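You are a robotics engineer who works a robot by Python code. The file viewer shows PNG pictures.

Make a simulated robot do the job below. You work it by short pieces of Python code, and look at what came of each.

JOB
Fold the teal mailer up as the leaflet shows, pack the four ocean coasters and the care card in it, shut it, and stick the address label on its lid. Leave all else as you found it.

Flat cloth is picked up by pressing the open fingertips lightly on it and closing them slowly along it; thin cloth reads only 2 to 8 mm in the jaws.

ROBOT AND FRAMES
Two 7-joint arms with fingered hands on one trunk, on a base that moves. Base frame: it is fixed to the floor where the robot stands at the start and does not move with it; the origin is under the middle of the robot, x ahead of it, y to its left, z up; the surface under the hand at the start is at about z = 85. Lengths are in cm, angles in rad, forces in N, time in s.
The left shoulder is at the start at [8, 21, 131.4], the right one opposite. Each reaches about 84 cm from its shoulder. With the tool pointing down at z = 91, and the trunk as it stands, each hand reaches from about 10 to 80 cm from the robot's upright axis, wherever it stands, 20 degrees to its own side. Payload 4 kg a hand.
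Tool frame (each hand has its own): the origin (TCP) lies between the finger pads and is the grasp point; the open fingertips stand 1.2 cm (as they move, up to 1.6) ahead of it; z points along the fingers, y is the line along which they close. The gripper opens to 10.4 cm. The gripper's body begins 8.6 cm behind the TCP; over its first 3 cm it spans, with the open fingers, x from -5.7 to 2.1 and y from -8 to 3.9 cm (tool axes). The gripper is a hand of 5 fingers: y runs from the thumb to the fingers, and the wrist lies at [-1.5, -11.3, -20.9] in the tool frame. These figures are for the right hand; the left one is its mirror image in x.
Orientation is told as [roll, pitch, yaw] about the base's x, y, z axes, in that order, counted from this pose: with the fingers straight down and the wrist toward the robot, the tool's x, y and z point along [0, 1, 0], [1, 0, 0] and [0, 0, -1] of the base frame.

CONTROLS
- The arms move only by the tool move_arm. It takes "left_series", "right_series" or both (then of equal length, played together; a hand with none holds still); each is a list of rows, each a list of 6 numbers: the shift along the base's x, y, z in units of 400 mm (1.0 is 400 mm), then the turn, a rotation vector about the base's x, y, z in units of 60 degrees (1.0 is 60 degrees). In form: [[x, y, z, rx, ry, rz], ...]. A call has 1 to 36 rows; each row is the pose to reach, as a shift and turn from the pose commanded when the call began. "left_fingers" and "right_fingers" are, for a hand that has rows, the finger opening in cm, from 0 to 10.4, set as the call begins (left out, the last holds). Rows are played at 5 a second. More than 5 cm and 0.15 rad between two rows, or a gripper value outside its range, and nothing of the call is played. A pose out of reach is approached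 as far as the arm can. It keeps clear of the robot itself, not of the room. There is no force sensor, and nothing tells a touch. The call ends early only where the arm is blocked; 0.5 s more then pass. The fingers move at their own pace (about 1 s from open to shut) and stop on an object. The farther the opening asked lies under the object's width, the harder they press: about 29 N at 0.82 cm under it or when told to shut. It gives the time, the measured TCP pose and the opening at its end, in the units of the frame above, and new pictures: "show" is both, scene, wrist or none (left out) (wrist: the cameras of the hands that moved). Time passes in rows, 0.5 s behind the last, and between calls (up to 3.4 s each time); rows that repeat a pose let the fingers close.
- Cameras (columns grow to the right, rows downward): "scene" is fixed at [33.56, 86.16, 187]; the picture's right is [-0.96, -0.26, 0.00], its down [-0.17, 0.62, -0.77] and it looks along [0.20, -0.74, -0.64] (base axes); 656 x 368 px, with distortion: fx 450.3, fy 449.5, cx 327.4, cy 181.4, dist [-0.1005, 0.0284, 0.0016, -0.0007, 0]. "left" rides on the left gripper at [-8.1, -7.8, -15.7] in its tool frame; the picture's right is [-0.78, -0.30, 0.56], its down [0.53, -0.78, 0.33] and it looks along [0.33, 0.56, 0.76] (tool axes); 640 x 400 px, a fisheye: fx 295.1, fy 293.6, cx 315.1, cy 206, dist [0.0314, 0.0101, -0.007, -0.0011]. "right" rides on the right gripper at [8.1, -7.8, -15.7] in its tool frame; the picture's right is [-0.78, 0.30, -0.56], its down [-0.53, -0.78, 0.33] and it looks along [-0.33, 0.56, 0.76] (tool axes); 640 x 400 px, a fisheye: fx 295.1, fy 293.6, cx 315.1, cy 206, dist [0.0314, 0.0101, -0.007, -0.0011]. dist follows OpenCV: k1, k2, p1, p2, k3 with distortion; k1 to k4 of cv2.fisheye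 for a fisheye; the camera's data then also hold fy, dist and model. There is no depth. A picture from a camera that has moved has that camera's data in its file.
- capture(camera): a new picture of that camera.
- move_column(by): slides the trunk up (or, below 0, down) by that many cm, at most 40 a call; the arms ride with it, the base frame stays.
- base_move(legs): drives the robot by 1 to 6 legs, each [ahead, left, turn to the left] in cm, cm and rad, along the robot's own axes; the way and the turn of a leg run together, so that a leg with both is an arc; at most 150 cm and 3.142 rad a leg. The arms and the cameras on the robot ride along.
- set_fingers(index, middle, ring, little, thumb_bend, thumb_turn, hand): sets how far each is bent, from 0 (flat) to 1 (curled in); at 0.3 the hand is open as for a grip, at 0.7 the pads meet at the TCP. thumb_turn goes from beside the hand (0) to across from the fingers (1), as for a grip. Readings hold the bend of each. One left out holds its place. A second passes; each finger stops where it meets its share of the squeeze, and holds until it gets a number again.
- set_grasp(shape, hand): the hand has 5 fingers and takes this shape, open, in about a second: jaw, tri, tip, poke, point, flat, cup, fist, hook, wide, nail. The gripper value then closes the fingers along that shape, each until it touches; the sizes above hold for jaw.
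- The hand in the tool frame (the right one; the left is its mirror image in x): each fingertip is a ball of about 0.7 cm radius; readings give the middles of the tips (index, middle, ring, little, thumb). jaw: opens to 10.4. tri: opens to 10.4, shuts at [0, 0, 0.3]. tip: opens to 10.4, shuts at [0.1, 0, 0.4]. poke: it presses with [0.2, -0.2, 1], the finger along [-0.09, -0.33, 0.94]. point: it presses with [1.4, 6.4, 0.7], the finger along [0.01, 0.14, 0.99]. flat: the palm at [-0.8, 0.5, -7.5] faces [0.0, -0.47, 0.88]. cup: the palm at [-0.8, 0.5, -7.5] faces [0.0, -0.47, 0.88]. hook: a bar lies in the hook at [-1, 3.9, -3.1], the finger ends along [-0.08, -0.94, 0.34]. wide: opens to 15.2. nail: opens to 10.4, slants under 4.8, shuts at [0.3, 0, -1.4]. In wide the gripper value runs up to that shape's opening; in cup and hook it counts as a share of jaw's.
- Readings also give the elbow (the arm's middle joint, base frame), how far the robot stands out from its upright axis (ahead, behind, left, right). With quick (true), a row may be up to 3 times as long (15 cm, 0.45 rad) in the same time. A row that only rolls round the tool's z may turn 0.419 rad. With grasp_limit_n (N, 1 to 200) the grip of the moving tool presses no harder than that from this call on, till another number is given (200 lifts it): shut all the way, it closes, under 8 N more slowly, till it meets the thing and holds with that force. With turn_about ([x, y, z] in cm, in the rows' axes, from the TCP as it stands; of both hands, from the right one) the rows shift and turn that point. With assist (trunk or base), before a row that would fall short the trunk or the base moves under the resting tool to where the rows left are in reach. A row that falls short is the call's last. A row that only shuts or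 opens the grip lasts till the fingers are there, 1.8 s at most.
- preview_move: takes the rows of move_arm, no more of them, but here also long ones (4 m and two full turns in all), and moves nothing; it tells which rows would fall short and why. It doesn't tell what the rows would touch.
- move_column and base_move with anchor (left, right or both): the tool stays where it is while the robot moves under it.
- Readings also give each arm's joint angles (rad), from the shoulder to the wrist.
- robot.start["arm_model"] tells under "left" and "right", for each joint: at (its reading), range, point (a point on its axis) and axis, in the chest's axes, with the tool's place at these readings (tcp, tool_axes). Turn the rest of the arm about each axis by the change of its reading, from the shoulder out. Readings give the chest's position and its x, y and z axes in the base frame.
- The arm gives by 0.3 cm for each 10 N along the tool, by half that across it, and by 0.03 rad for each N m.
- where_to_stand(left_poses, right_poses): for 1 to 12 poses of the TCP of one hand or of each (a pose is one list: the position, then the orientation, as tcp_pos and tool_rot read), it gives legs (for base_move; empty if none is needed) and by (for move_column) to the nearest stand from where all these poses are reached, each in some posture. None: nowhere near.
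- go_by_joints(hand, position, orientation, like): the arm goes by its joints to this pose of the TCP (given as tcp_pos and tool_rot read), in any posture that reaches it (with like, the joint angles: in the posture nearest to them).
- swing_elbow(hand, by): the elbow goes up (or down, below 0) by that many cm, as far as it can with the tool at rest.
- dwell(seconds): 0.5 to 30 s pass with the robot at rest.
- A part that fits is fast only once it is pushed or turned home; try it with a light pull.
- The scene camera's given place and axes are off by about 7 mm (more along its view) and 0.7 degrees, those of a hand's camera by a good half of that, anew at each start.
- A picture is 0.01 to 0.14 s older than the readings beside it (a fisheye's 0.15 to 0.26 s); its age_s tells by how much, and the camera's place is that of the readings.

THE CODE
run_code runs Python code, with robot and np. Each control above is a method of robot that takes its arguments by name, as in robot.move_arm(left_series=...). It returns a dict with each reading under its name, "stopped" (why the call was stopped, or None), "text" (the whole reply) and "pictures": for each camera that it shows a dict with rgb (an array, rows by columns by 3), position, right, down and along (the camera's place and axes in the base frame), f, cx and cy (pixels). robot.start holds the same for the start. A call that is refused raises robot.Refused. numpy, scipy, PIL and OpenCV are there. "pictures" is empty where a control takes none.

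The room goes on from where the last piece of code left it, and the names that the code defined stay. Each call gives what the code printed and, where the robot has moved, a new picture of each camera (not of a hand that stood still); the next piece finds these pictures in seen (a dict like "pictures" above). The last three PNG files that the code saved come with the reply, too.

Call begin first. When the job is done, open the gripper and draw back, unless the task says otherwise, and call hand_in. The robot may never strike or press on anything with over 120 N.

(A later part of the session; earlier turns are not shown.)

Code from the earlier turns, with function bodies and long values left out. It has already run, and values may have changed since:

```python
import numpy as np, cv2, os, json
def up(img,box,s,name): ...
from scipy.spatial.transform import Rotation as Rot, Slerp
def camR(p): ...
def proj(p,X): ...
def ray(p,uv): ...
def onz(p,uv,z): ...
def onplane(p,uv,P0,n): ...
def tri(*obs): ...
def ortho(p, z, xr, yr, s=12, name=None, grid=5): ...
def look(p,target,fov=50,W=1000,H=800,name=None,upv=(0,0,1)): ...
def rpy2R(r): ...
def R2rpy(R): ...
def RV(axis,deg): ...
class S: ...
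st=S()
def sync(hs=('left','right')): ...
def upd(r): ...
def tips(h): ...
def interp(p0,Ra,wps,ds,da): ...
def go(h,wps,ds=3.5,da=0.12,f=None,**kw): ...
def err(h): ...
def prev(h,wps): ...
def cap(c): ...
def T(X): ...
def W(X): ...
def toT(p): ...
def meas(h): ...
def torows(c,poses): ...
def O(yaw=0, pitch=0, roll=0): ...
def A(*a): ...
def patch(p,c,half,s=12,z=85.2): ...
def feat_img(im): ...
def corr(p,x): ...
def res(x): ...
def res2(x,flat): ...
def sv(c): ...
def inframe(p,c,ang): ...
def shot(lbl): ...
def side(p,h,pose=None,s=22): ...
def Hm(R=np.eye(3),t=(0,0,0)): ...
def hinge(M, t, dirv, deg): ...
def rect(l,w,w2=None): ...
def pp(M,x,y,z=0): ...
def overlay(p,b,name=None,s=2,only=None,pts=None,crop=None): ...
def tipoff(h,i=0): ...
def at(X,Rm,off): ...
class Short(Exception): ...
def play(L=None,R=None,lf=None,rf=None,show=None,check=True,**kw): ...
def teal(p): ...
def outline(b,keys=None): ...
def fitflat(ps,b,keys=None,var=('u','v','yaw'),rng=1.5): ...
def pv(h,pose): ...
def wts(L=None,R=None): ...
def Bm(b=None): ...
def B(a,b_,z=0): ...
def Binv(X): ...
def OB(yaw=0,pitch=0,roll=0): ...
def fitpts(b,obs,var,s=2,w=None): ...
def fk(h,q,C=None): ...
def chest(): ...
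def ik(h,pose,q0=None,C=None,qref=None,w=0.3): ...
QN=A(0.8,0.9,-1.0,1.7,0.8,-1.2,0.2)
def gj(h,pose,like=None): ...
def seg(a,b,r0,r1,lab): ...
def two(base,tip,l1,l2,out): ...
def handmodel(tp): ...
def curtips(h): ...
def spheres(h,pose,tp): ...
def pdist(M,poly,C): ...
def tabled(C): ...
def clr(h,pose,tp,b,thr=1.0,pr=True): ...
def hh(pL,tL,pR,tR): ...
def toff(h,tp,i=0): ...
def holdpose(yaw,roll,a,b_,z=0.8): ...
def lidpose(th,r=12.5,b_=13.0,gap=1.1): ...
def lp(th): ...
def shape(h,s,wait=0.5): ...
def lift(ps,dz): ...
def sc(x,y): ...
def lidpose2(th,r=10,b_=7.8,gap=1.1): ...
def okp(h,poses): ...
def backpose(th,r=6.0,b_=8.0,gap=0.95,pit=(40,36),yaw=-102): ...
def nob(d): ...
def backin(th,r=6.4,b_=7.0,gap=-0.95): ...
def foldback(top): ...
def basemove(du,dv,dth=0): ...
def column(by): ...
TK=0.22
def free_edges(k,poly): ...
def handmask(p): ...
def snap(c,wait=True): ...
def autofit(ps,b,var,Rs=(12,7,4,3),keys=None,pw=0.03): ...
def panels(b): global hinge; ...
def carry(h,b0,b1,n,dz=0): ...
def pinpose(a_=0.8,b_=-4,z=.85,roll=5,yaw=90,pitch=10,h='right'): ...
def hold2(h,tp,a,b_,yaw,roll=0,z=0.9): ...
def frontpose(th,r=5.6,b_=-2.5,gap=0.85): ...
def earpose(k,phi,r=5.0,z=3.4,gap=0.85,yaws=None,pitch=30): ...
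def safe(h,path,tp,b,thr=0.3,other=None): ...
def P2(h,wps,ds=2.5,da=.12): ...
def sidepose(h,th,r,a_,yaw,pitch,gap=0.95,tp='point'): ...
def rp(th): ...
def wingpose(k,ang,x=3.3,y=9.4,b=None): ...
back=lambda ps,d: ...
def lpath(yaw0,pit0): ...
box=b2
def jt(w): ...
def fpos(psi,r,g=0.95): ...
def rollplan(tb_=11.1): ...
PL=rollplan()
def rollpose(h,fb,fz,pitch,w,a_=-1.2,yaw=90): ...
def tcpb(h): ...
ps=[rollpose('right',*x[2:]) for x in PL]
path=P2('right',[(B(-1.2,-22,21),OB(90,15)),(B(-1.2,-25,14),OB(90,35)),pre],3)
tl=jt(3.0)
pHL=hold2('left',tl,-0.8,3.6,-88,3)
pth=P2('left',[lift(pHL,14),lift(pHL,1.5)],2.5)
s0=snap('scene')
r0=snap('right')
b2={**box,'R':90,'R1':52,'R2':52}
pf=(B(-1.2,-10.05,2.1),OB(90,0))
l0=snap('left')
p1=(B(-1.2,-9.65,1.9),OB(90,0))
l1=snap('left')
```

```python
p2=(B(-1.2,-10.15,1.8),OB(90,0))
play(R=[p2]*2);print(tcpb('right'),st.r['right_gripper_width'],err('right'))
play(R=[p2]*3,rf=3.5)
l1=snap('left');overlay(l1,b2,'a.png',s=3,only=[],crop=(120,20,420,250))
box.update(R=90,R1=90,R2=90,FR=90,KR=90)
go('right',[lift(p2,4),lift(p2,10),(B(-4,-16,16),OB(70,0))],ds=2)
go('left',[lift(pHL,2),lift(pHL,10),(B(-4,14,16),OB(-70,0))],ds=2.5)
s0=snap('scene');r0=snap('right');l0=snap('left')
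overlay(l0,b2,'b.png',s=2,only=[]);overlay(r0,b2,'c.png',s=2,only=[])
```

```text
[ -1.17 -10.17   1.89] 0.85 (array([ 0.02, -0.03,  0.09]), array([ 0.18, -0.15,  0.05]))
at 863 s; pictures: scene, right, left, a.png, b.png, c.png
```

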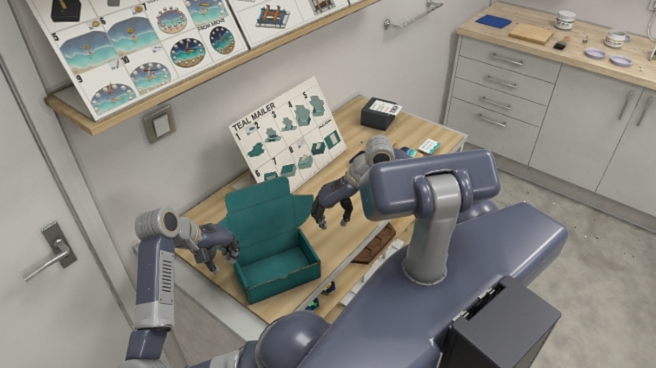

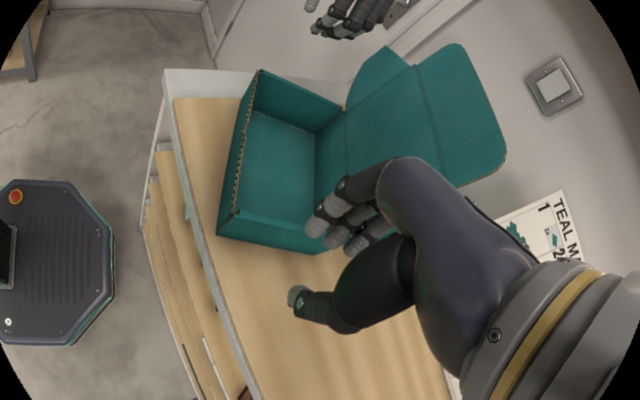

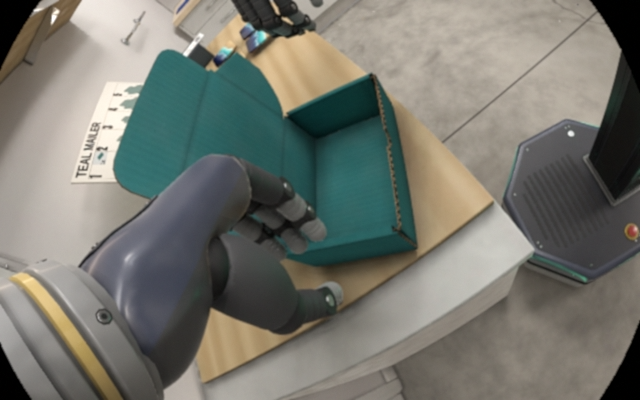

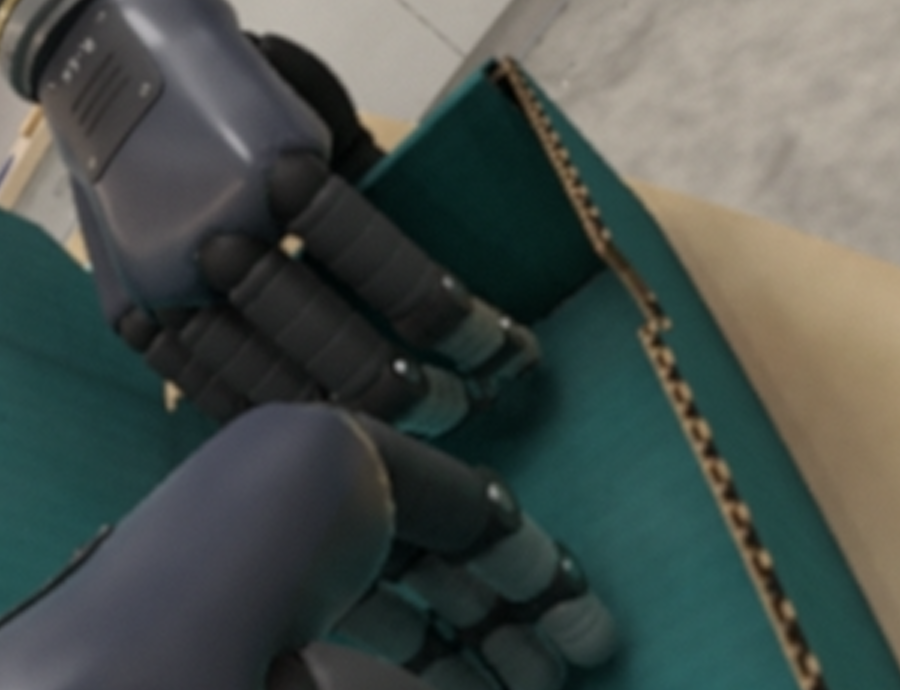

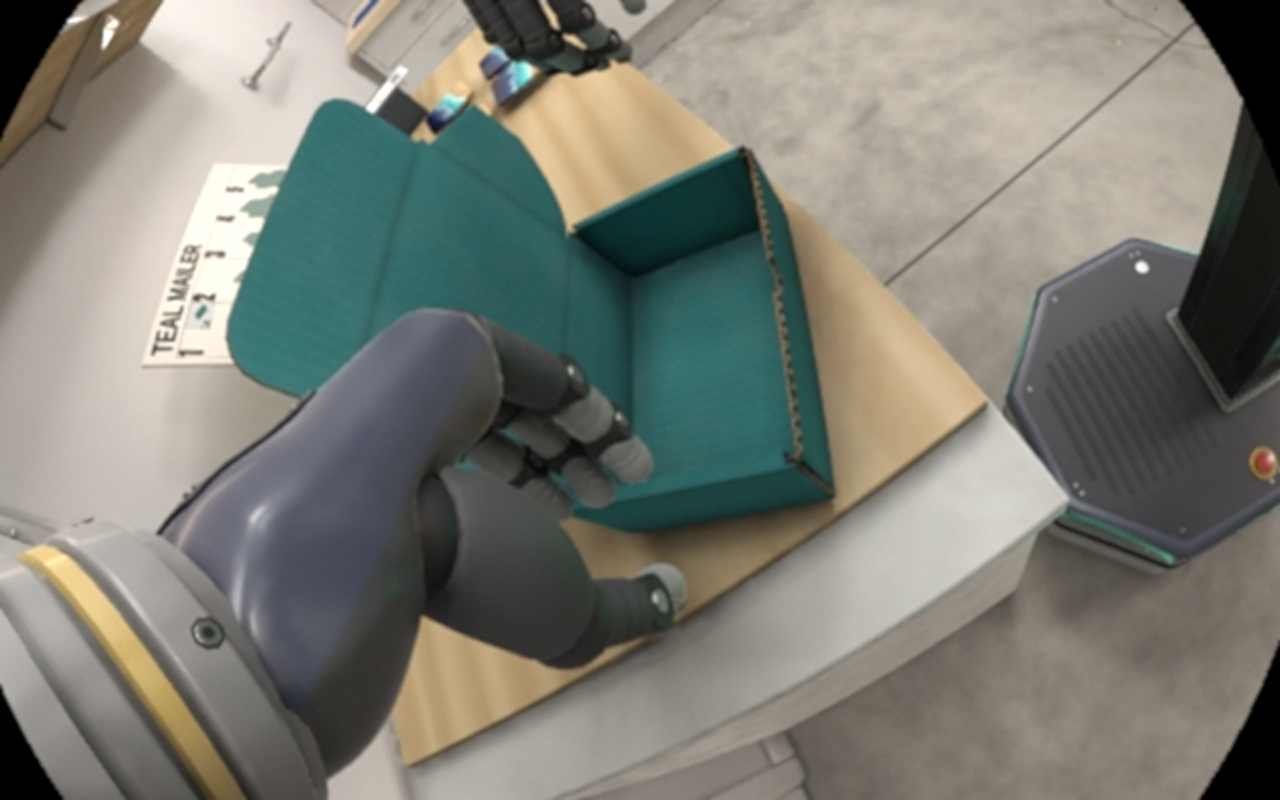

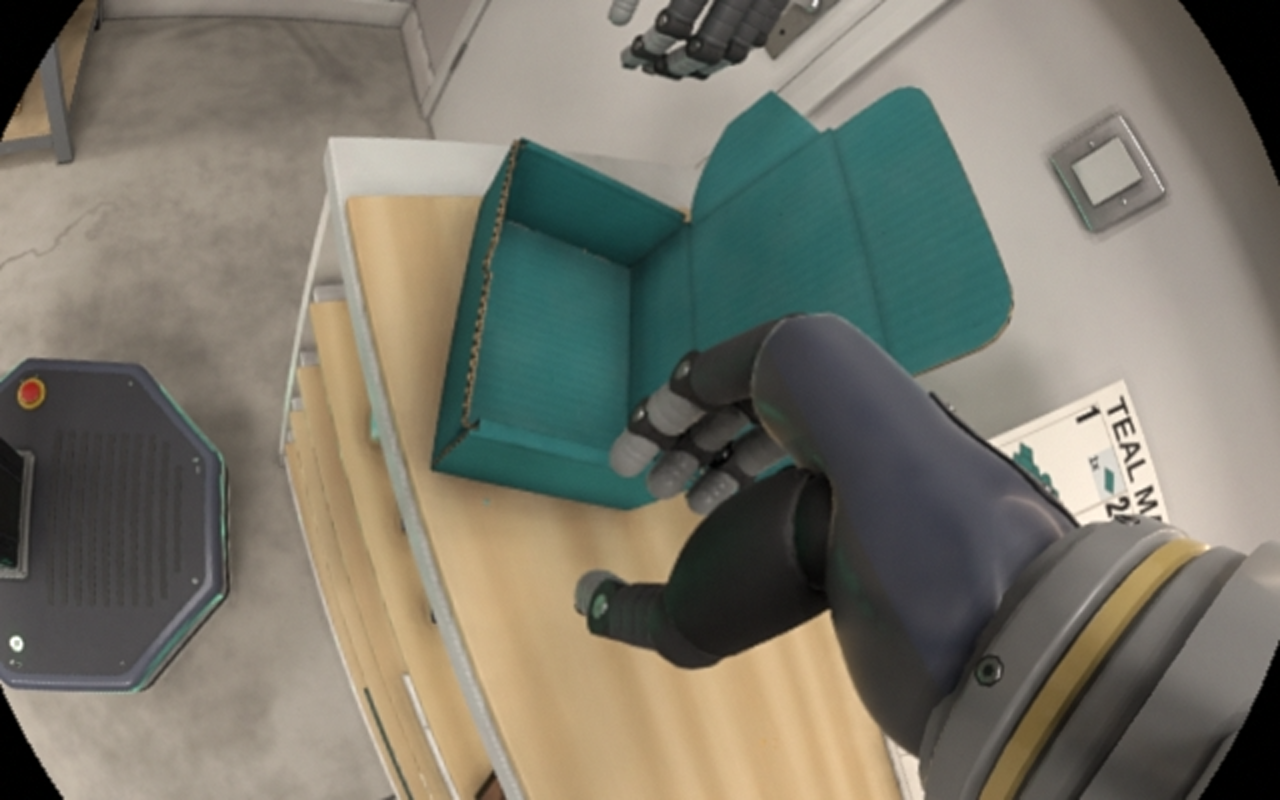

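```python
b2=autofit([s0,r0,l0],box,['K','D','WL','WR','U'],keys=['WL','WR','U'])
box=b2
Pn=panels(box);print([np.round(q,2).tolist() for q in Pn['U'][1]],[np.round(q,2).tolist() for q in Pn['WL'][1]],Pn['D'][1])
print((np.linalg.inv(Bm())@Pn['U'][0]).round(2))
def forkrel(cfg,r1,r2,dep,gam,dl=0):
    # frame of the tuck: x radial, y = +b, z inner normal
    outer=A(r2,-9.15+dep+dl,-TK-0.75);inner=A(r1,-9.15+dep,0.75)
    ix,th=(outer,inner) if cfg==1 else (inner,outer)
    d=np.linalg.norm(ix-th)
    ws=np.linspace(0,8,161);w=ws[np.argmin([abs(np.linalg.norm(jt(w)[0]-jt(w)[4])-d) for w in ws])];t=jt(w)
    def fr(e1,zv):
        e1=e1/np.linalg.norm(e1);e2=zv-e1*(zv@e1);e2/=np.linalg.norm(e2);return np.array([e1,e2,np.cross(e1,e2)]).T
    Rm=RV(ix-th,gam)@fr(ix-th,A(0,1,0))@fr(t[0]-t[4],A(0,0,1)).T
    return Hm(Rm,th-Rm@t[4]),w
def onpanel(k,rel,b): G=panels(b)[k][0]@rel;return (G[:3,3],G[:3,:3])
for cfg in (1,2):
  for r1,r2 in [(1.8,5.2),(2.8,5.2)]:
    for gam in (-25,0,25):
        rel,w=forkrel(cfg,r1,r2,2.0,gam);out=[];q=QN if not isinstance(QN,dict) else QN['right']
        for U in (0,35,70,102):
            bb={**box,'U':U};p_=onpanel('U',rel,bb);c=clr('right',p_,jt(w),bb,0.6)
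            c={k:v for k,v in c.items() if k not in('U:index_tip','U:thumb_tip')}
            q,e,el=ik('right',p_,q);out.append((min(c.items(),key=lambda x:x[1]) if c else '',round(e,1),q[4:].round(1).tolist(),el[3][2].round(0)))
        print(cfg,r1,gam,round(w,1),out)
```

```text
{'K': 84.66, 'D': 1.62, 'WL': 8.22, 'WR': 0.07, 'U': -2.53} {'WL': 21, 'WR': 25, 'U': 75} 0.4
[[0.0, -8.78], [4.56, -8.78], [5.85, -8.23], [6.35, -6.94], [6.35, 6.94], [5.85, 8.23], [4.56, 8.78], [0.0, 8.78]] [[0.0, -0.15], [1.49, -0.5], [3.17, -1.59], [4.86, -3.47], [6.3, -5.65], [6.3, -10.22], [0.0, -12.2]] [(0.0, -9.176), (12.995199999999999, -9.176), (12.995199999999999, 9.176), (0.0, 9.176)]
[[ 0.11  0.   -0.99  7.96]
 [ 0.    1.   -0.    0.  ]
 [ 0.99  0.    0.11 19.9 ]
 [ 0.    0.    0.    1.  ]]
1 1.8 -25 2.2 [(('U:index', 0.1), np.float64(0.0), [1.6, -0.5, -0.5], np.float64(89.0)), (('U:index', 0.1), np.float64(0.0), [2.4, -0.9, -1.8], np.float64(89.0)), (('U:index', 0.1), np.float64(0.0), [2.6, -1.5, -2.4], np.float64(91.0)), (('WR:thumb', -0.9), np.float64(0.0), [2.5, -2.0, -2.9], np.float64(96.0))]
1 1.8 0 2.2 [(('U:index', 0.5), np.float64(0.0), [2.2, -0.9, -0.8], np.float64(90.0)), (('U:index', 0.5), np.float64(0.0), [2.4, -1.4, -1.5], np.float64(92.0)), (('WR:thumb', -0.1), np.float64(0.0), [2.3, -1.8, -2.0], np.float64(95.0)), (('WR:thumb', -1.2), np.float64(0.0), [2.2, -2.0, -2.6], np.float64(99.0))]
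1 1.8 25 2.2 [(('WR:thumb', -0.1), np.float64(0.0), [2.4, -1.4, -0.8], np.float64(93.0)), (('WR:thumb', -0.3), np.float64(0.0), [2.3, -1.8, -1.4], np.float64(98.0)), (('WR:thumb', -0.6), np.float64(0.0), [2.7, -2.0, -2.0], np.float64(105.0)), (('D:thumb', -0.9), np.float64(0.0), [2.4, -2.0, -2.4], np.float64(107.0))]
1 2.8 -25 1.4 [(('U:index', 0.3), np.float64(0.0), [1.1, -0.4, 0.2], np.float64(90.0)), (('U:index', 0.3), np.float64(0.0), [0.6, 0.7, 0.6], np.float64(97.0)), (('U:index', 0.3), np.float64(0.0), [0.4, 1.3, 0.4], np.float64(98.0)), (('table:cam', -0.2), np.float64(0.0), [0.2, 1.8, 0.1], np.float64(101.0))]
1 2.8 0 1.4 [('', np.float64(0.0), [2.0, -0.8, -0.5], np.float64(90.0)), ('', np.float64(0.0), [2.3, -1.2, -1.3], np.float64(91.0)), ('', np.float64(0.0), [2.4, -1.6, -1.9], np.float64(93.0)), (('WR:thumb', -0.4), np.float64(0.0), [2.2, -2.0, -2.4], np.float64(97.0))]
1 2.8 25 1.4 [(('U:thumb', 0.4), np.float64(0.0), [2.4, -1.2, -0.6], np.float64(92.0)), (('WR:thumb', 0.4), np.float64(0.0), [2.4, -1.7, -1.2], np.float64(96.0)), (('WR:thumb', -0.3), np.float64(0.0), [2.3, -2.0, -1.7], np.float64(100.0)), (('WR:thumb', -0.8), np.float64(0.0), [2.5, -2.0, -2.3], np.float64(105.0))]
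2 1.8 -25 2.2 [(('WR:index', -0.4), np.float64(1.6), [2.9, -2.0, 2.0], np.float64(118.0)), (('WR:index', -0.7), np.float64(0.0), [2.6, -1.5, 1.7], np.float64(122.0)), (('WR:index', -0.7), np.float64(0.0), [2.2, -1.0, 1.6], np.float64(123.0)), (('D:index', -0.9), np.float64(0.0), [1.6, -0.5, 1.8], np.float64(122.0))]
2 1.8 0 2.2 [(('U:index', 0.5), np.float64(0.0), [1.9, -1.8, 2.7], np.float64(107.0)), (('WR:index', 0.5), np.float64(0.0), [1.6, -1.6, 2.5], np.float64(103.0)), (('WR:index', -0.4), np.float64(0.0), [1.3, -1.3, 2.1], np.float64(97.0)), (('WR:index', -0.8), np.float64(0.0), [1.1, -0.9, 1.5], np.float64(92.0))]
2 1.8 25 2.2 [(('U:thumb', 0.3), np.float64(2.0), [1.6, -1.7, -3.0], np.float64(105.0)), (('U:thumb', 0.3), np.float64(6.0), [1.6, -0.7, -3.0], np.float64(119.0)), (('U:thumb', 0.3), np.float64(0.0), [0.7, -0.4, -3.0], np.float64(111.0)), (('WR:index', -0.9), np.float64(0.0), [-0.3, -0.0, -3.0], np.float64(98.0))]
2 2.8 -25 1.4 [(('U:index', 0.2), np.float64(5.6), [2.9, -2.0, 2.2], np.float64(116.0)), (('WR:index', 0.2), np.float64(0.0), [2.6, -1.7, 1.9], np.float64(120.0)), (('WR:index', -0.3), np.float64(0.0), [2.2, -1.2, 1.7], np.float64(121.0)), (('WR:index', -0.9), np.float64(0.0), [1.7, -0.7, 1.8], np.float64(121.0))]
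2 2.8 0 1.4 [('', np.float64(0.0), [2.0, -1.9, 2.8], np.float64(108.0)), ('', np.float64(0.0), [1.7, -1.7, 2.6], np.float64(104.0)), ('', np.float64(0.0), [1.4, -1.4, 2.2], np.float64(99.0)), (('WR:index', -0.4), np.float64(0.0), [1.1, -1.1, 1.8], np.float64(93.0))]
2 2.8 25 1.4 [(('U:thumb', 0.5), np.float64(0.0), [1.7, -1.8, -2.9], np.float64(106.0)), (('U:thumb', 0.5), np.float64(5.7), [1.6, -1.2, -3.0], np.float64(109.0)), (('U:thumb', 0.5), np.float64(0.0), [1.0, -0.4, -3.0], np.float64(116.0)), (('WR:index', 0.2), np.float64(0.0), [0.0, -0.2, -3.0], np.float64(102.0))]
at 863 s; pictures: none, as the robot has not moved
```

```python
def forkrel(cfg,r1,r2,dep,gam,dl=0):
    outer=A(r2,-8.78+dep+dl,-TK-0.75);inner=A(r1,-8.78+dep,0.75)
    ix,th=(outer,inner) if cfg==1 else (inner,outer)
    d=np.linalg.norm(ix-th)
    ws=np.linspace(0,6,61);w=ws[np.argmin([abs(np.linalg.norm(jt(w)[0]-jt(w)[4])-d) for w in ws])];t=jt(w)
    def fr(e1,zv):
        e1=e1/np.linalg.norm(e1);e2=zv-e1*(zv@e1);e2/=np.linalg.norm(e2);return np.array([e1,e2,np.cross(e1,e2)]).T
    Rm=RV(ix-th,gam)@fr(ix-th,A(0,1,0))@fr(t[0]-t[4],A(0,0,1)).T
    return Hm(Rm,th-Rm@t[4]),w
res_=[]
for r1 in (2.8,3.2,3.6):
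  for dep in (1.4,2.0):
    for gam in (-30,-15,0,15):
      for dl in (-0.6,0,0.8):
        rel,w=forkrel(1,r1,5.2,dep,gam,dl);m=[]
        for U in (0,110):
            bb={**box,'U':U};p_=onpanel('U',rel,bb);c=clr('right',p_,jt(w),bb,2)
            c={k:v for k,v in c.items() if k[:2]!='U:' or ('index' not in k and 'thumb' not in k)}
            m+=list(c.items())
        res_.append((min(m,key=lambda x:x[1])[::-1],r1,dep,gam,dl,round(w,1)))
res_.sort(key=lambda x:-x[0][0])
for r1 in (2.8,3.2,3.6):
    for x in [x for x in res_ if x[1]==r1][:5]: print(x)
```

```text
((0.7, 'D:thumb_tip'), 2.8, 1.4, -15, 0.8, np.float64(1.5))
((0.7, 'D:thumb_tip'), 2.8, 2.0, -15, 0.8, np.float64(1.5))
((0.5, 'WR:thumb'), 2.8, 1.4, 0, 0.8, np.float64(1.5))
((0.5, 'WR:thumb'), 2.8, 2.0, 0, 0.8, np.float64(1.5))
((0.2, 'WR:thumb'), 2.8, 1.4, 15, 0.8, np.float64(1.5))
((1.1, 'U:middle_tip'), 3.2, 1.4, -15, 0.8, np.float64(1.2))
((1.1, 'U:middle_tip'), 3.2, 1.4, 0, 0.8, np.float64(1.2))
((1.1, 'U:middle_tip'), 3.2, 2.0, -15, 0.8, np.float64(1.2))
((1.1, 'U:middle_tip'), 3.2, 2.0, 0, 0.8, np.float64(1.2))
((0.6, 'WR:thumb'), 3.2, 1.4, 15, 0.8, np.float64(1.2))
((0.9, 'U:middle_tip'), 3.6, 1.4, -15, 0.8, np.float64(0.9))
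((0.9, 'U:middle_tip'), 3.6, 1.4, 0, 0.8, np.float64(0.9))
((0.9, 'U:middle_tip'), 3.6, 2.0, -15, 0.8, np.float64(0.9))
((0.9, 'U:middle_tip'), 3.6, 2.0, 0, 0.8, np.float64(0.9))
((0.7, 'WR:thumb'), 3.6, 1.4, -15, 0, np.float64(0.8))
at 863 s; pictures: none, as the robot has not moved
```

```python
def armclr(h,q):
    Pj=fk(h,q,chest())[2];S_=np.linspace(Pj[3],Pj[5],12);return round(float((tabled(S_)-5).min()),1)
for gam in (-15,-5,5):
  for De in (0,-20,-35):
    rel,w=forkrel(1,3.0,5.2,1.7,gam,0.8);q=np.array(st.r['right_joint angles']);out=[];pp_=[]
    for U in (0,20,40,60,80,100,114):
        bb={**box,'U':U,'D':box['D']+De*U/114};p_=onpanel('U',rel,bb);pp_.append(p_)
        q,e,el=ik('right',p_,q)
        if U in(0,60,114): out.append((q[3:].round(1).tolist(),armclr('right',q),min(v for k,v in clr('right',p_,jt(w),bb,30).items() if k[:5] in('table','leafl'))))
    print(gam,De,round(w,2),out,okp('right',pp_)[:90])
tl=jt(3.0)
for a_,b_,yw in [(-1,3,-30),(-1.5,4,-45),(-2,3.5,-60),(-1,2,0)]:
    p_=hold2('left',tl,a_,b_,yw,0)
    print(a_,b_,yw,{k:v for k,v in nob(clr('left',p_,tl,{**box,'U':105},2.5)).items() if k[:4] not in('base','tabl')},pv('left',p_),min(hh(p_,tl,x,jt(w))[0] for x in pp_))
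```

```text
-15 0 1.3 [([1.7, 1.6, -0.7, -0.0], 15.4, 19.6), ([1.5, 2.2, -1.1, -1.7], 8.6, 10.6), ([1.1, 2.3, -1.7, -2.7], 4.9, 2.2)] every row is in reach
-15 -20 1.3 [([1.7, 1.6, -0.7, -0.0], 15.4, 19.6), ([1.5, 2.2, -1.0, -1.5], 9.0, 11.6), ([1.0, 2.3, -1.5, -2.4], 4.5, 3.9)] every row is in reach
-15 -35 1.3 [([1.7, 1.6, -0.7, -0.0], 15.4, 19.6), ([1.4, 2.1, -0.9, -1.3], 9.1, 12.2), ([0.9, 2.3, -1.4, -2.2], 4.1, 5.2)] every row is in reach
-5 0 1.3 [([1.5, 1.9, -0.8, -0.2], 13.3, 17.4), ([1.4, 2.2, -1.2, -1.5], 8.9, 11.9), ([1.1, 2.2, -1.7, -2.5], 7.3, 4.9)] every row is in reach
-5 -20 1.3 [([1.5, 1.9, -0.8, -0.2], 13.3, 17.4), ([1.3, 2.2, -1.2, -1.4], 8.9, 12.3), ([1.0, 2.3, -1.6, -2.3], 6.7, 6.3)] every row is in reach
-5 -35 1.3 [([1.5, 1.9, -0.8, -0.2], 13.3, 17.4), ([1.3, 2.2, -1.1, -1.3], 8.8, 12.4), ([0.8, 2.3, -1.5, -2.1], 6.1, 7.3)] every row is in reach
5 0 1.3 [([1.4, 2.1, -1.0, -0.3], 11.0, 15.0), ([1.2, 2.2, -1.4, -1.5], 9.2, 13.1), ([1.1, 2.1, -1.7, -2.4], 9.6, 7.8)] every row is in reach
5 -20 1.3 [([1.4, 2.1, -1.0, -0.3], 11.0, 15.0), ([1.1, 2.2, -1.3, -1.3], 9.0, 12.8), ([0.9, 2.2, -1.7, -2.1], 8.9, 8.9)] every row is in reach
5 -35 1.3 [([1.4, 2.1, -1.0, -0.3], 11.0, 15.0), ([1.1, 2.3, -1.3, -1.2], 8.7, 12.4), ([0.7, 2.3, -1.6, -2.0], 8.4, 9.4)] every row is in reach
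-1 3 -30 {'F:thumb_tip': 1.9, 'F:thumb': 1.0, 'K:little': 1.6, 'K:ring': 2.0, 'K:little_tip': 1.9, 'D:little': 1.8} every row is in reach 13.8
-1.5 4 -45 {'F:thumb_tip': 2.0, 'F:thumb': 1.1, 'K:little': 1.7, 'K:ring': 2.5, 'K:little_tip': 1.9, 'FL:thumb': 1.9, 'L:thumb': 2.2, 'L1:thumb': 1.8, 'L2:thumb_tip': 2.4, 'L2:thumb': 1.8, 'D:little': 1.9} every row is in reach 14.6
-2 3.5 -60 {'F:thumb_tip': 2.2, 'F:thumb': 1.4, 'K:little': 2.2, 'K:little_tip': 2.4, 'FL:thumb': 1.7, 'L:thumb': 2.1, 'L1:thumb': 1.6, 'L2:thumb_tip': 2.4, 'L2:thumb': 1.6, 'D:little': 2.4} every row is in reach 14.1
-1 2 0 {'F:thumb_tip': 1.4, 'F:thumb': 0.6, 'KL:little': 2.1, 'KL:little_tip': 2.4, 'L:little': 2.4, 'L1:little': 1.9, 'L2:little': 2.0, 'L2:little_tip': 2.3} every row is in reach 13.4
at 863 s; pictures: scene
```

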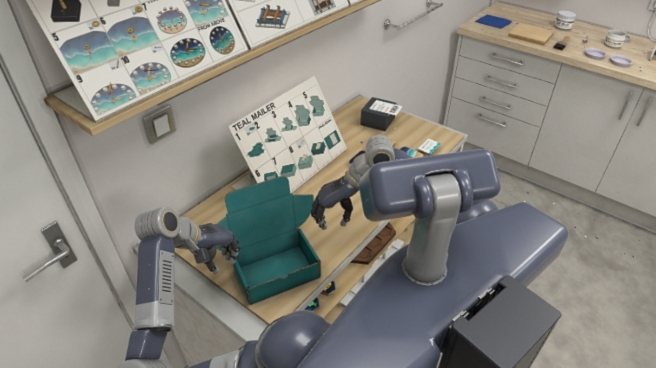

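```python
pHL=hold2('left',tl,-1.5,3.3,-50,2)
pth=P2('left',[lift(pHL,13),lift(pHL,1.5)],2.5)
safe('left',pth,tl,box,0.5,other=(st.cmd['right'],jt(3.5)))
play(L=pth);go('left',[lift(pHL,-0.9)],ds=0.8);print(err('left'))
rel,wF=forkrel(1,3.0,5.2,1.7,0,0.8)
relT=rel.copy();print(rel.round(2))
# untilted approach frame: rotate about the tuck's b axis through the grip point
cen_=A(4.1,-6.7,-0.11)
def tilt(rel,deg): return Hm(t=cen_)@Hm(RV((0,1,0),deg))@Hm(t=-cen_)@rel
for dg in (-25,25): print(dg,clr('right',onpanel('U',tilt(rel,dg),box),jt(3.5),box,0.8))
```

```text
big error left (array([-0.01,  0.06,  1.  ]), array([ 0.33, -0.11, -0.19]))
(array([-0.01,  0.06,  1.  ]), array([ 0.33, -0.11, -0.19]))
[[ 0.76  0.62 -0.19  3.96]
 [ 0.05  0.24  0.97 -7.03]
 [ 0.65 -0.75  0.15 -0.38]
 [ 0.    0.    0.    1.  ]]
-25 {'U:thumb_tip': -0.1, 'U:index_tip': -0.1, 'U:thumb': 0.3, 'U:index': 0.8}
25 {}
at 867 s; pictures: scene, left
```

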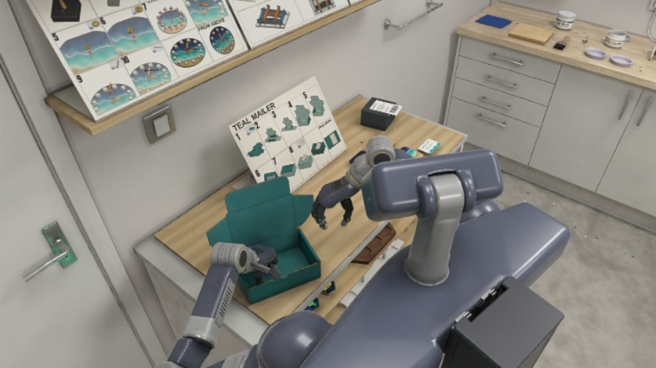

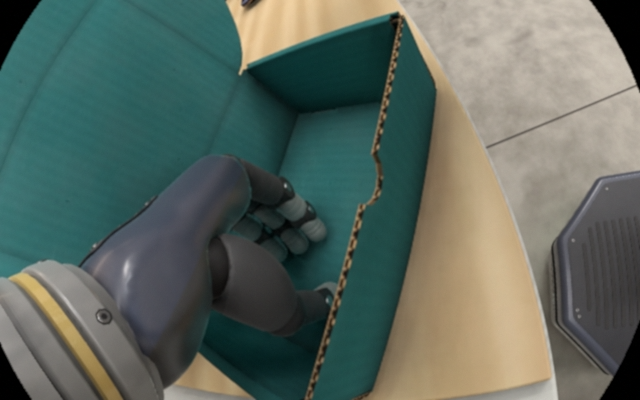

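```python
go('left',[lift(pHL,-0.75)],ds=0.8)
pA=onpanel('U',tilt(rel,25),box)
pB=(pA[0]-Bm()[:3,1]*5,pA[1])
path=P2('right',[(B(-1,-20,23),Rot.from_matrix([st.cmd['right'][1],pB[1]]).mean().as_matrix()),pB],3)
safe('right',path,jt(3.5),box,1.0,other=(st.cmd['left'],tl))
play(R=path)
r0=snap('right');s0=snap('scene');l0=snap('left')
b2=autofit([s0,r0,l0],box,['D','WR','U'],keys=['WL','WR','U'])
overlay(r0,b2,'a.png',s=2);print(st.r['right_joint angles'])
```

```text
{'D': 1.89, 'WR': -1.06, 'U': 0.6} {'WL': 23, 'WR': 22, 'U': 45} 0.49
[0.89, 0.714, -0.81, 1.529, 1.833, -0.984, 0.347]
at 872 s; pictures: scene, right, a.png
```

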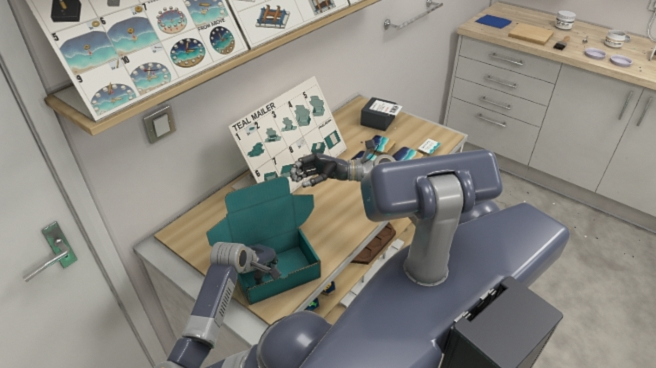

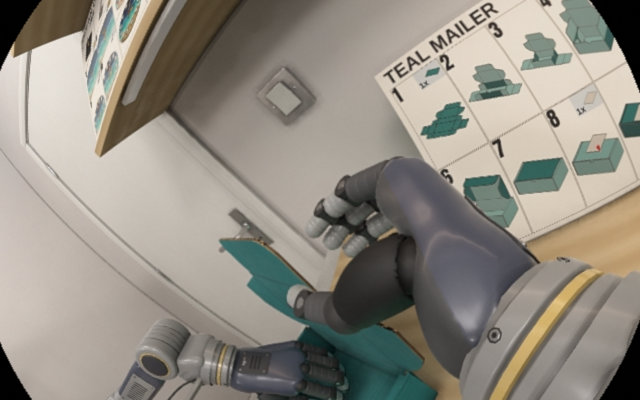

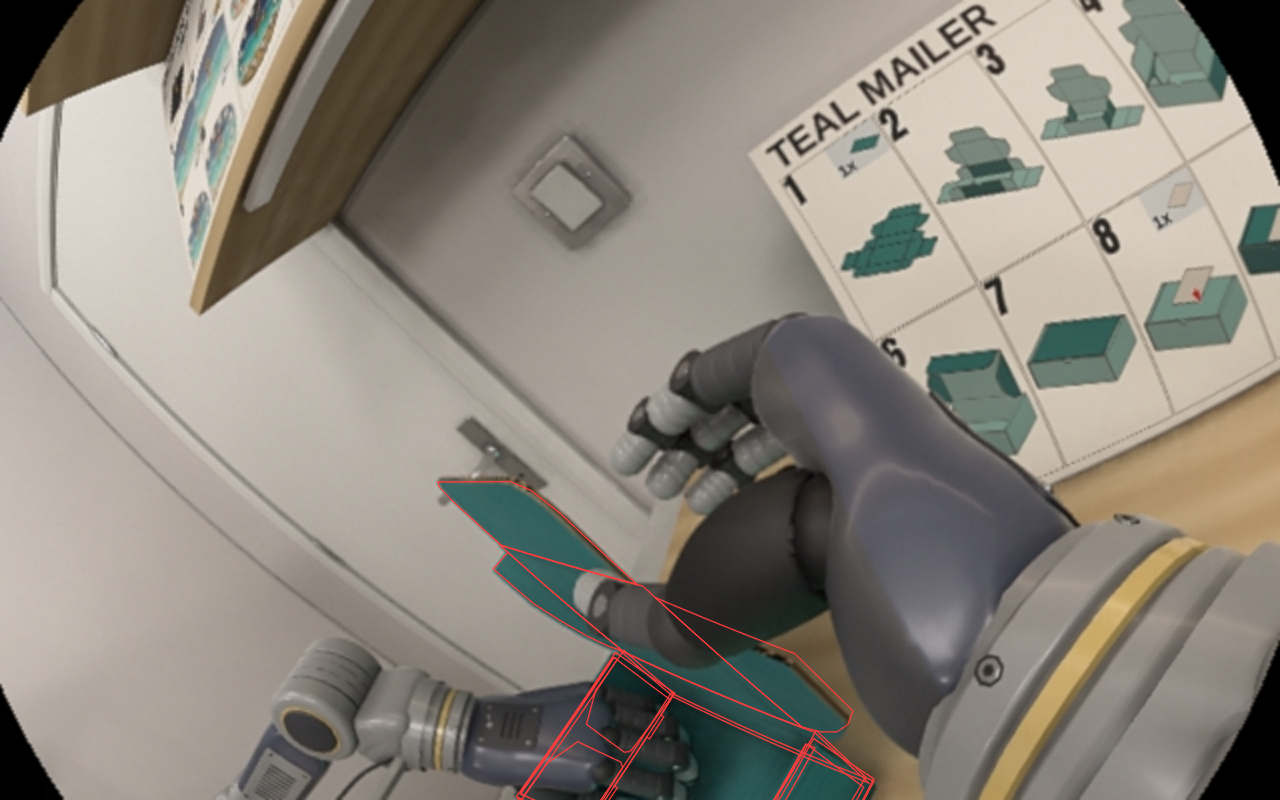

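```python
box.update(D=1.8,U=0,WR=0)
go('right',[onpanel('U',tilt(rel,25),box)],ds=1.5)
play(R=[st.cmd['right']]*2,rf=1.3)
go('right',[onpanel('U',rel,box)],ds=1)
def tuckp(U,De=-5): return onpanel('U',rel,{**box,'U':U,'D':box['D']+De*U/114})
play(R=[tuckp(U) for U in np.arange(6,61,6)])
print(err('right'),curtips('right'),st.r['right_gripper_width'])
r0=snap('right');s0=snap('scene');l0=snap('left')
b2=autofit([s0,r0,l0],{**box,'U':50,'D':2},['D','U'],keys=['WL','WR','U'])
overlay(r0,b2,'a.png',s=2);overlay(l0,b2,'b.png',s=2);overlay(s0,b2,'c.png',s=4,crop=(110,148,430,368))
```

```text
(array([-0.07,  0.24,  0.15]), array([ 0.52, -0.05,  0.07])) [[ 0.61  1.36  0.45]
 [-1.12  1.33  0.43]
 [-2.72  1.4  -0.01]
 [-4.29  1.56 -1.28]
 [-0.31 -1.59  0.32]] 1.46
{'D': 1.63, 'U': 48.8} {'WL': 25, 'WR': 16, 'U': 24} 0.95
at 880 s; pictures: scene, right, a.png, b.png, c.png
```

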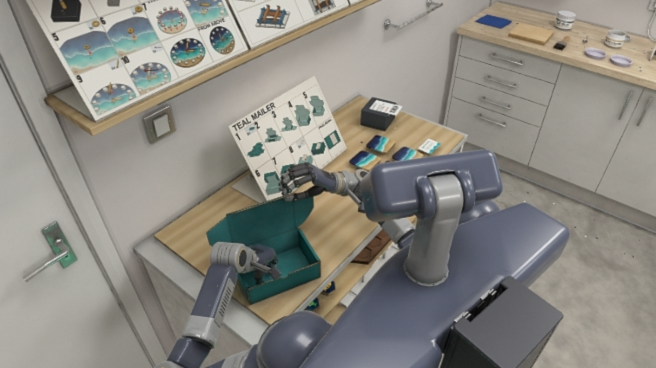

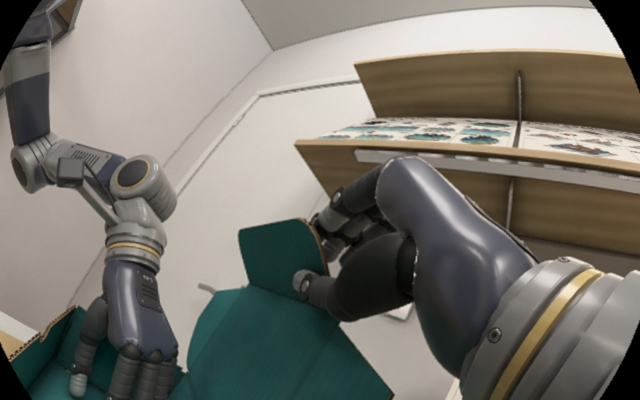

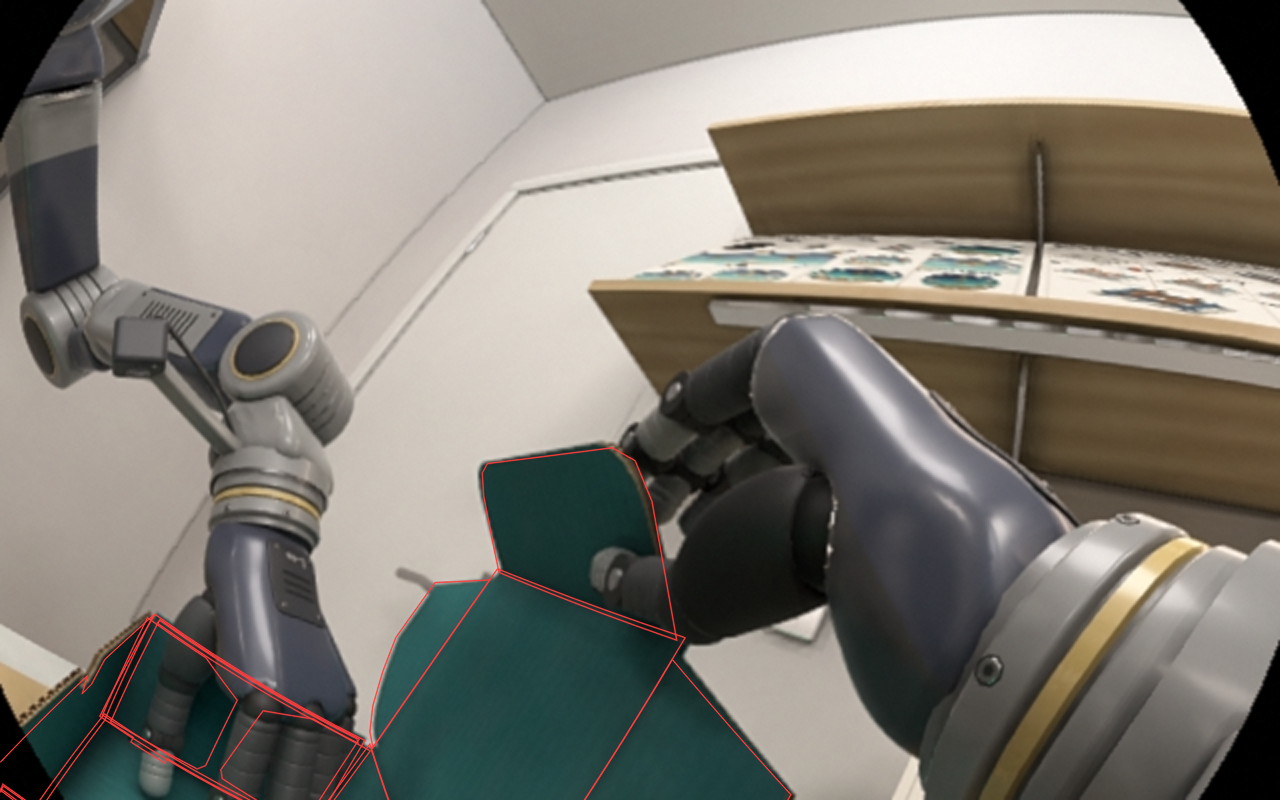

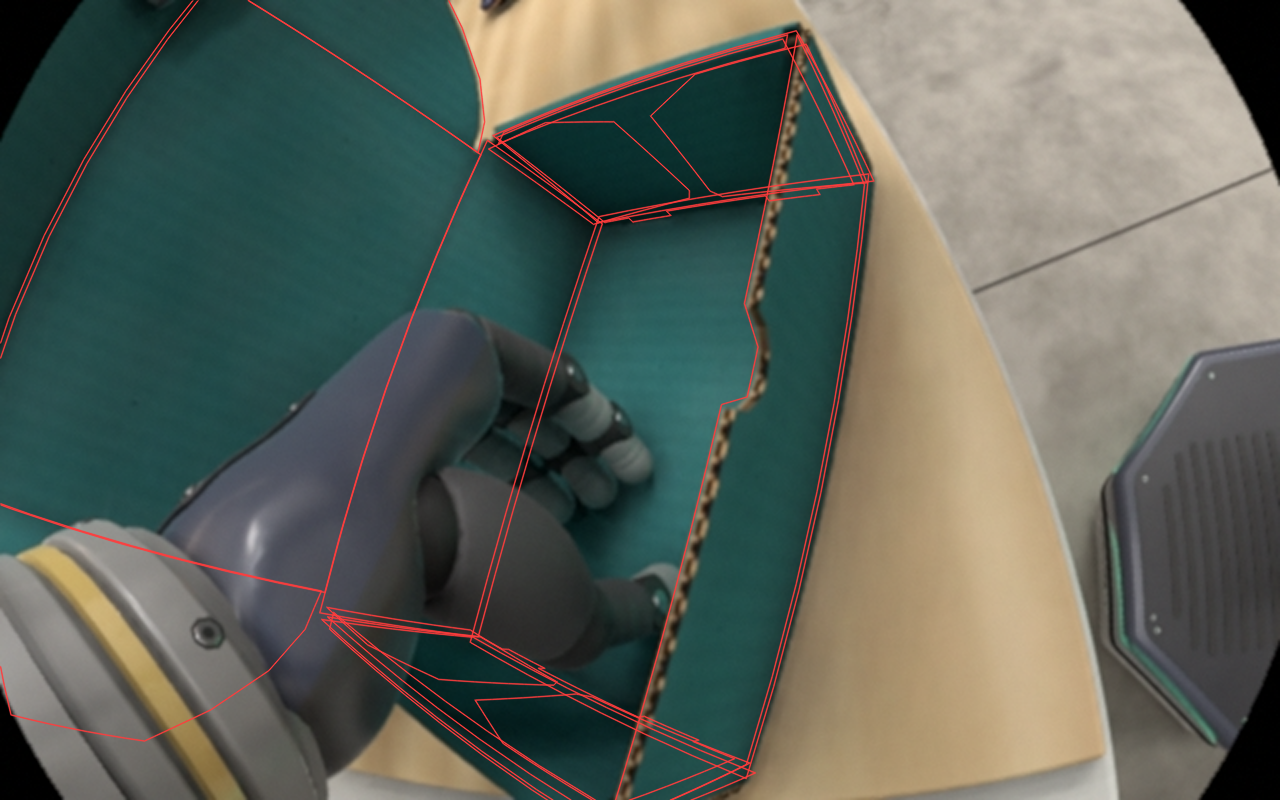

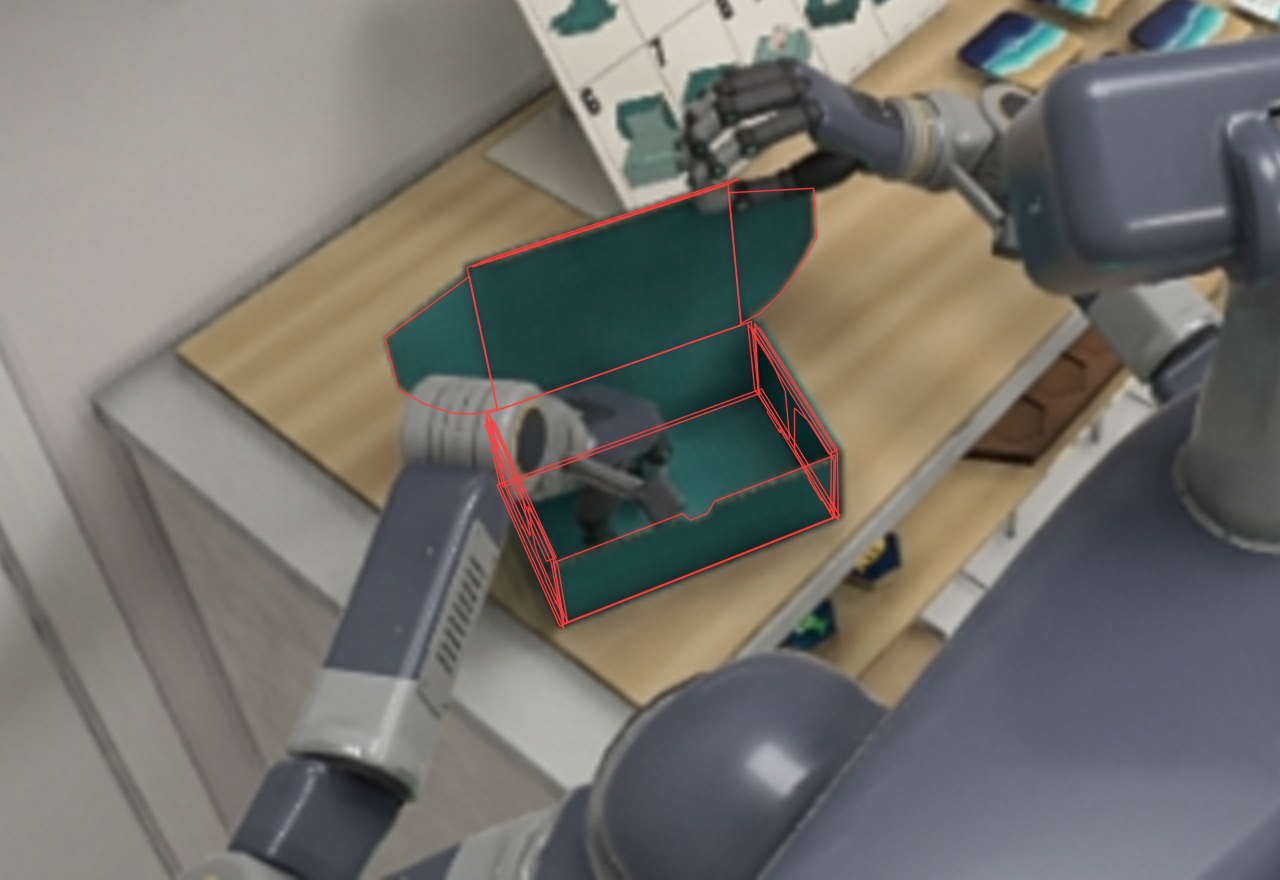

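```python
play(R=[tuckp(U) for U in np.arange(66,109,6)])
print(err('right'),curtips('right'),st.r['right_gripper_width'])
r0=snap('right');s0=snap('scene');l0=snap('left')
b2=autofit([s0,r0,l0],{**box,'U':96,'D':0},['D','U'],keys=['WL','WR','U'])
overlay(r0,b2,'a.png',s=2);overlay(s0,b2,'c.png',s=4,crop=(110,148,430,368))
```

```text
(array([-0.13,  0.2 ,  0.08]), array([ 0.17, -0.06, -0.1 ])) [[ 0.66  1.13  0.28]
 [-1.12  1.33  0.43]
 [-2.72  1.4  -0.01]
 [-4.29  1.56 -1.28]
 [-0.08 -1.56  0.14]] 1.38
{'D': -0.94, 'U': 102.58} {'WL': 22, 'WR': 8, 'U': 29} 0.59
at 883 s; pictures: scene, right, a.png, c.png
```

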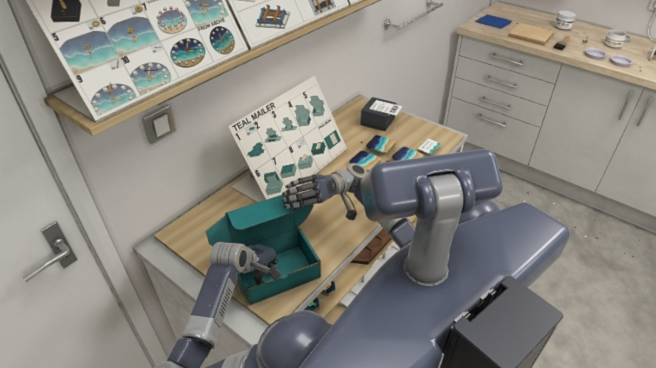

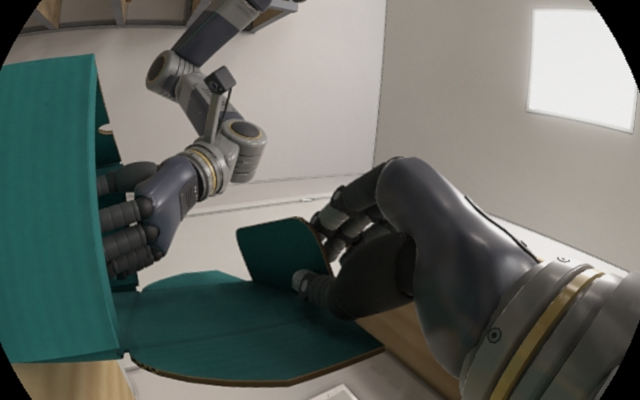

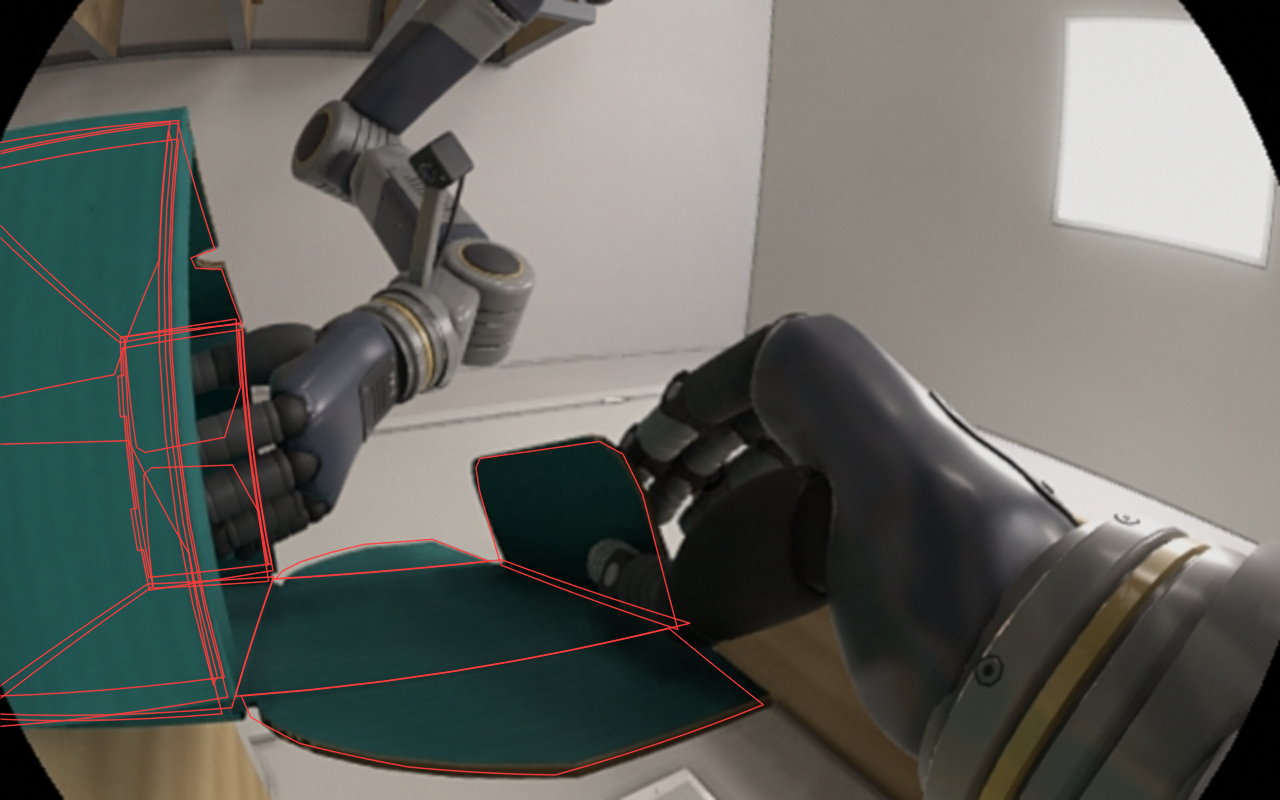

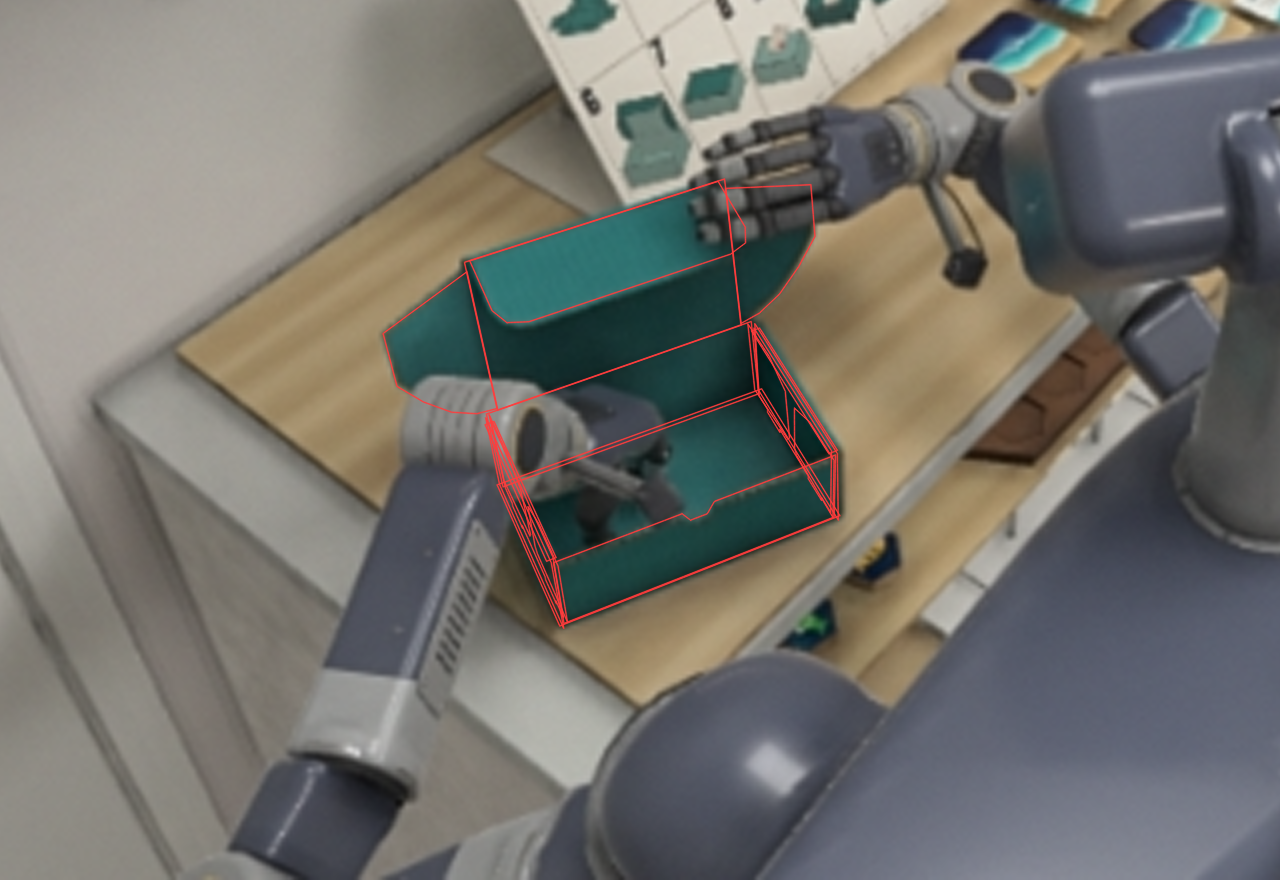

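```python
bR={**box,'U':68,'D':-1}
play(R=[onpanel('U',rel,{**box,'U':U,'D':-2}) for U in (101,94,87,80,73,68)]+[onpanel('U',tilt(rel,d_),bR) for d_ in (6,12,18,24)])
play(R=[st.cmd['right']]*2,rf=3.5)
c=st.cmd['right'];go('right',[(c[0]-Bm()[:3,1]*7,c[1])],ds=2)
r0=snap('right');s0=snap('scene');l0=snap('left')
b2=autofit([s0,r0,l0],bR,['D','U','WL','WR'],keys=['WL','WR','U'])
overlay(r0,b2,'a.png',s=2);overlay(s0,b2,'c.png',s=4,crop=(110,148,430,368))
```

```text
{'D': -0.83, 'U': 67.08, 'WL': 7.07, 'WR': 2.05} {'WL': 25, 'WR': 17, 'U': 26} 0.28
at 889 s; pictures: scene, right, left, a.png, c.png
```

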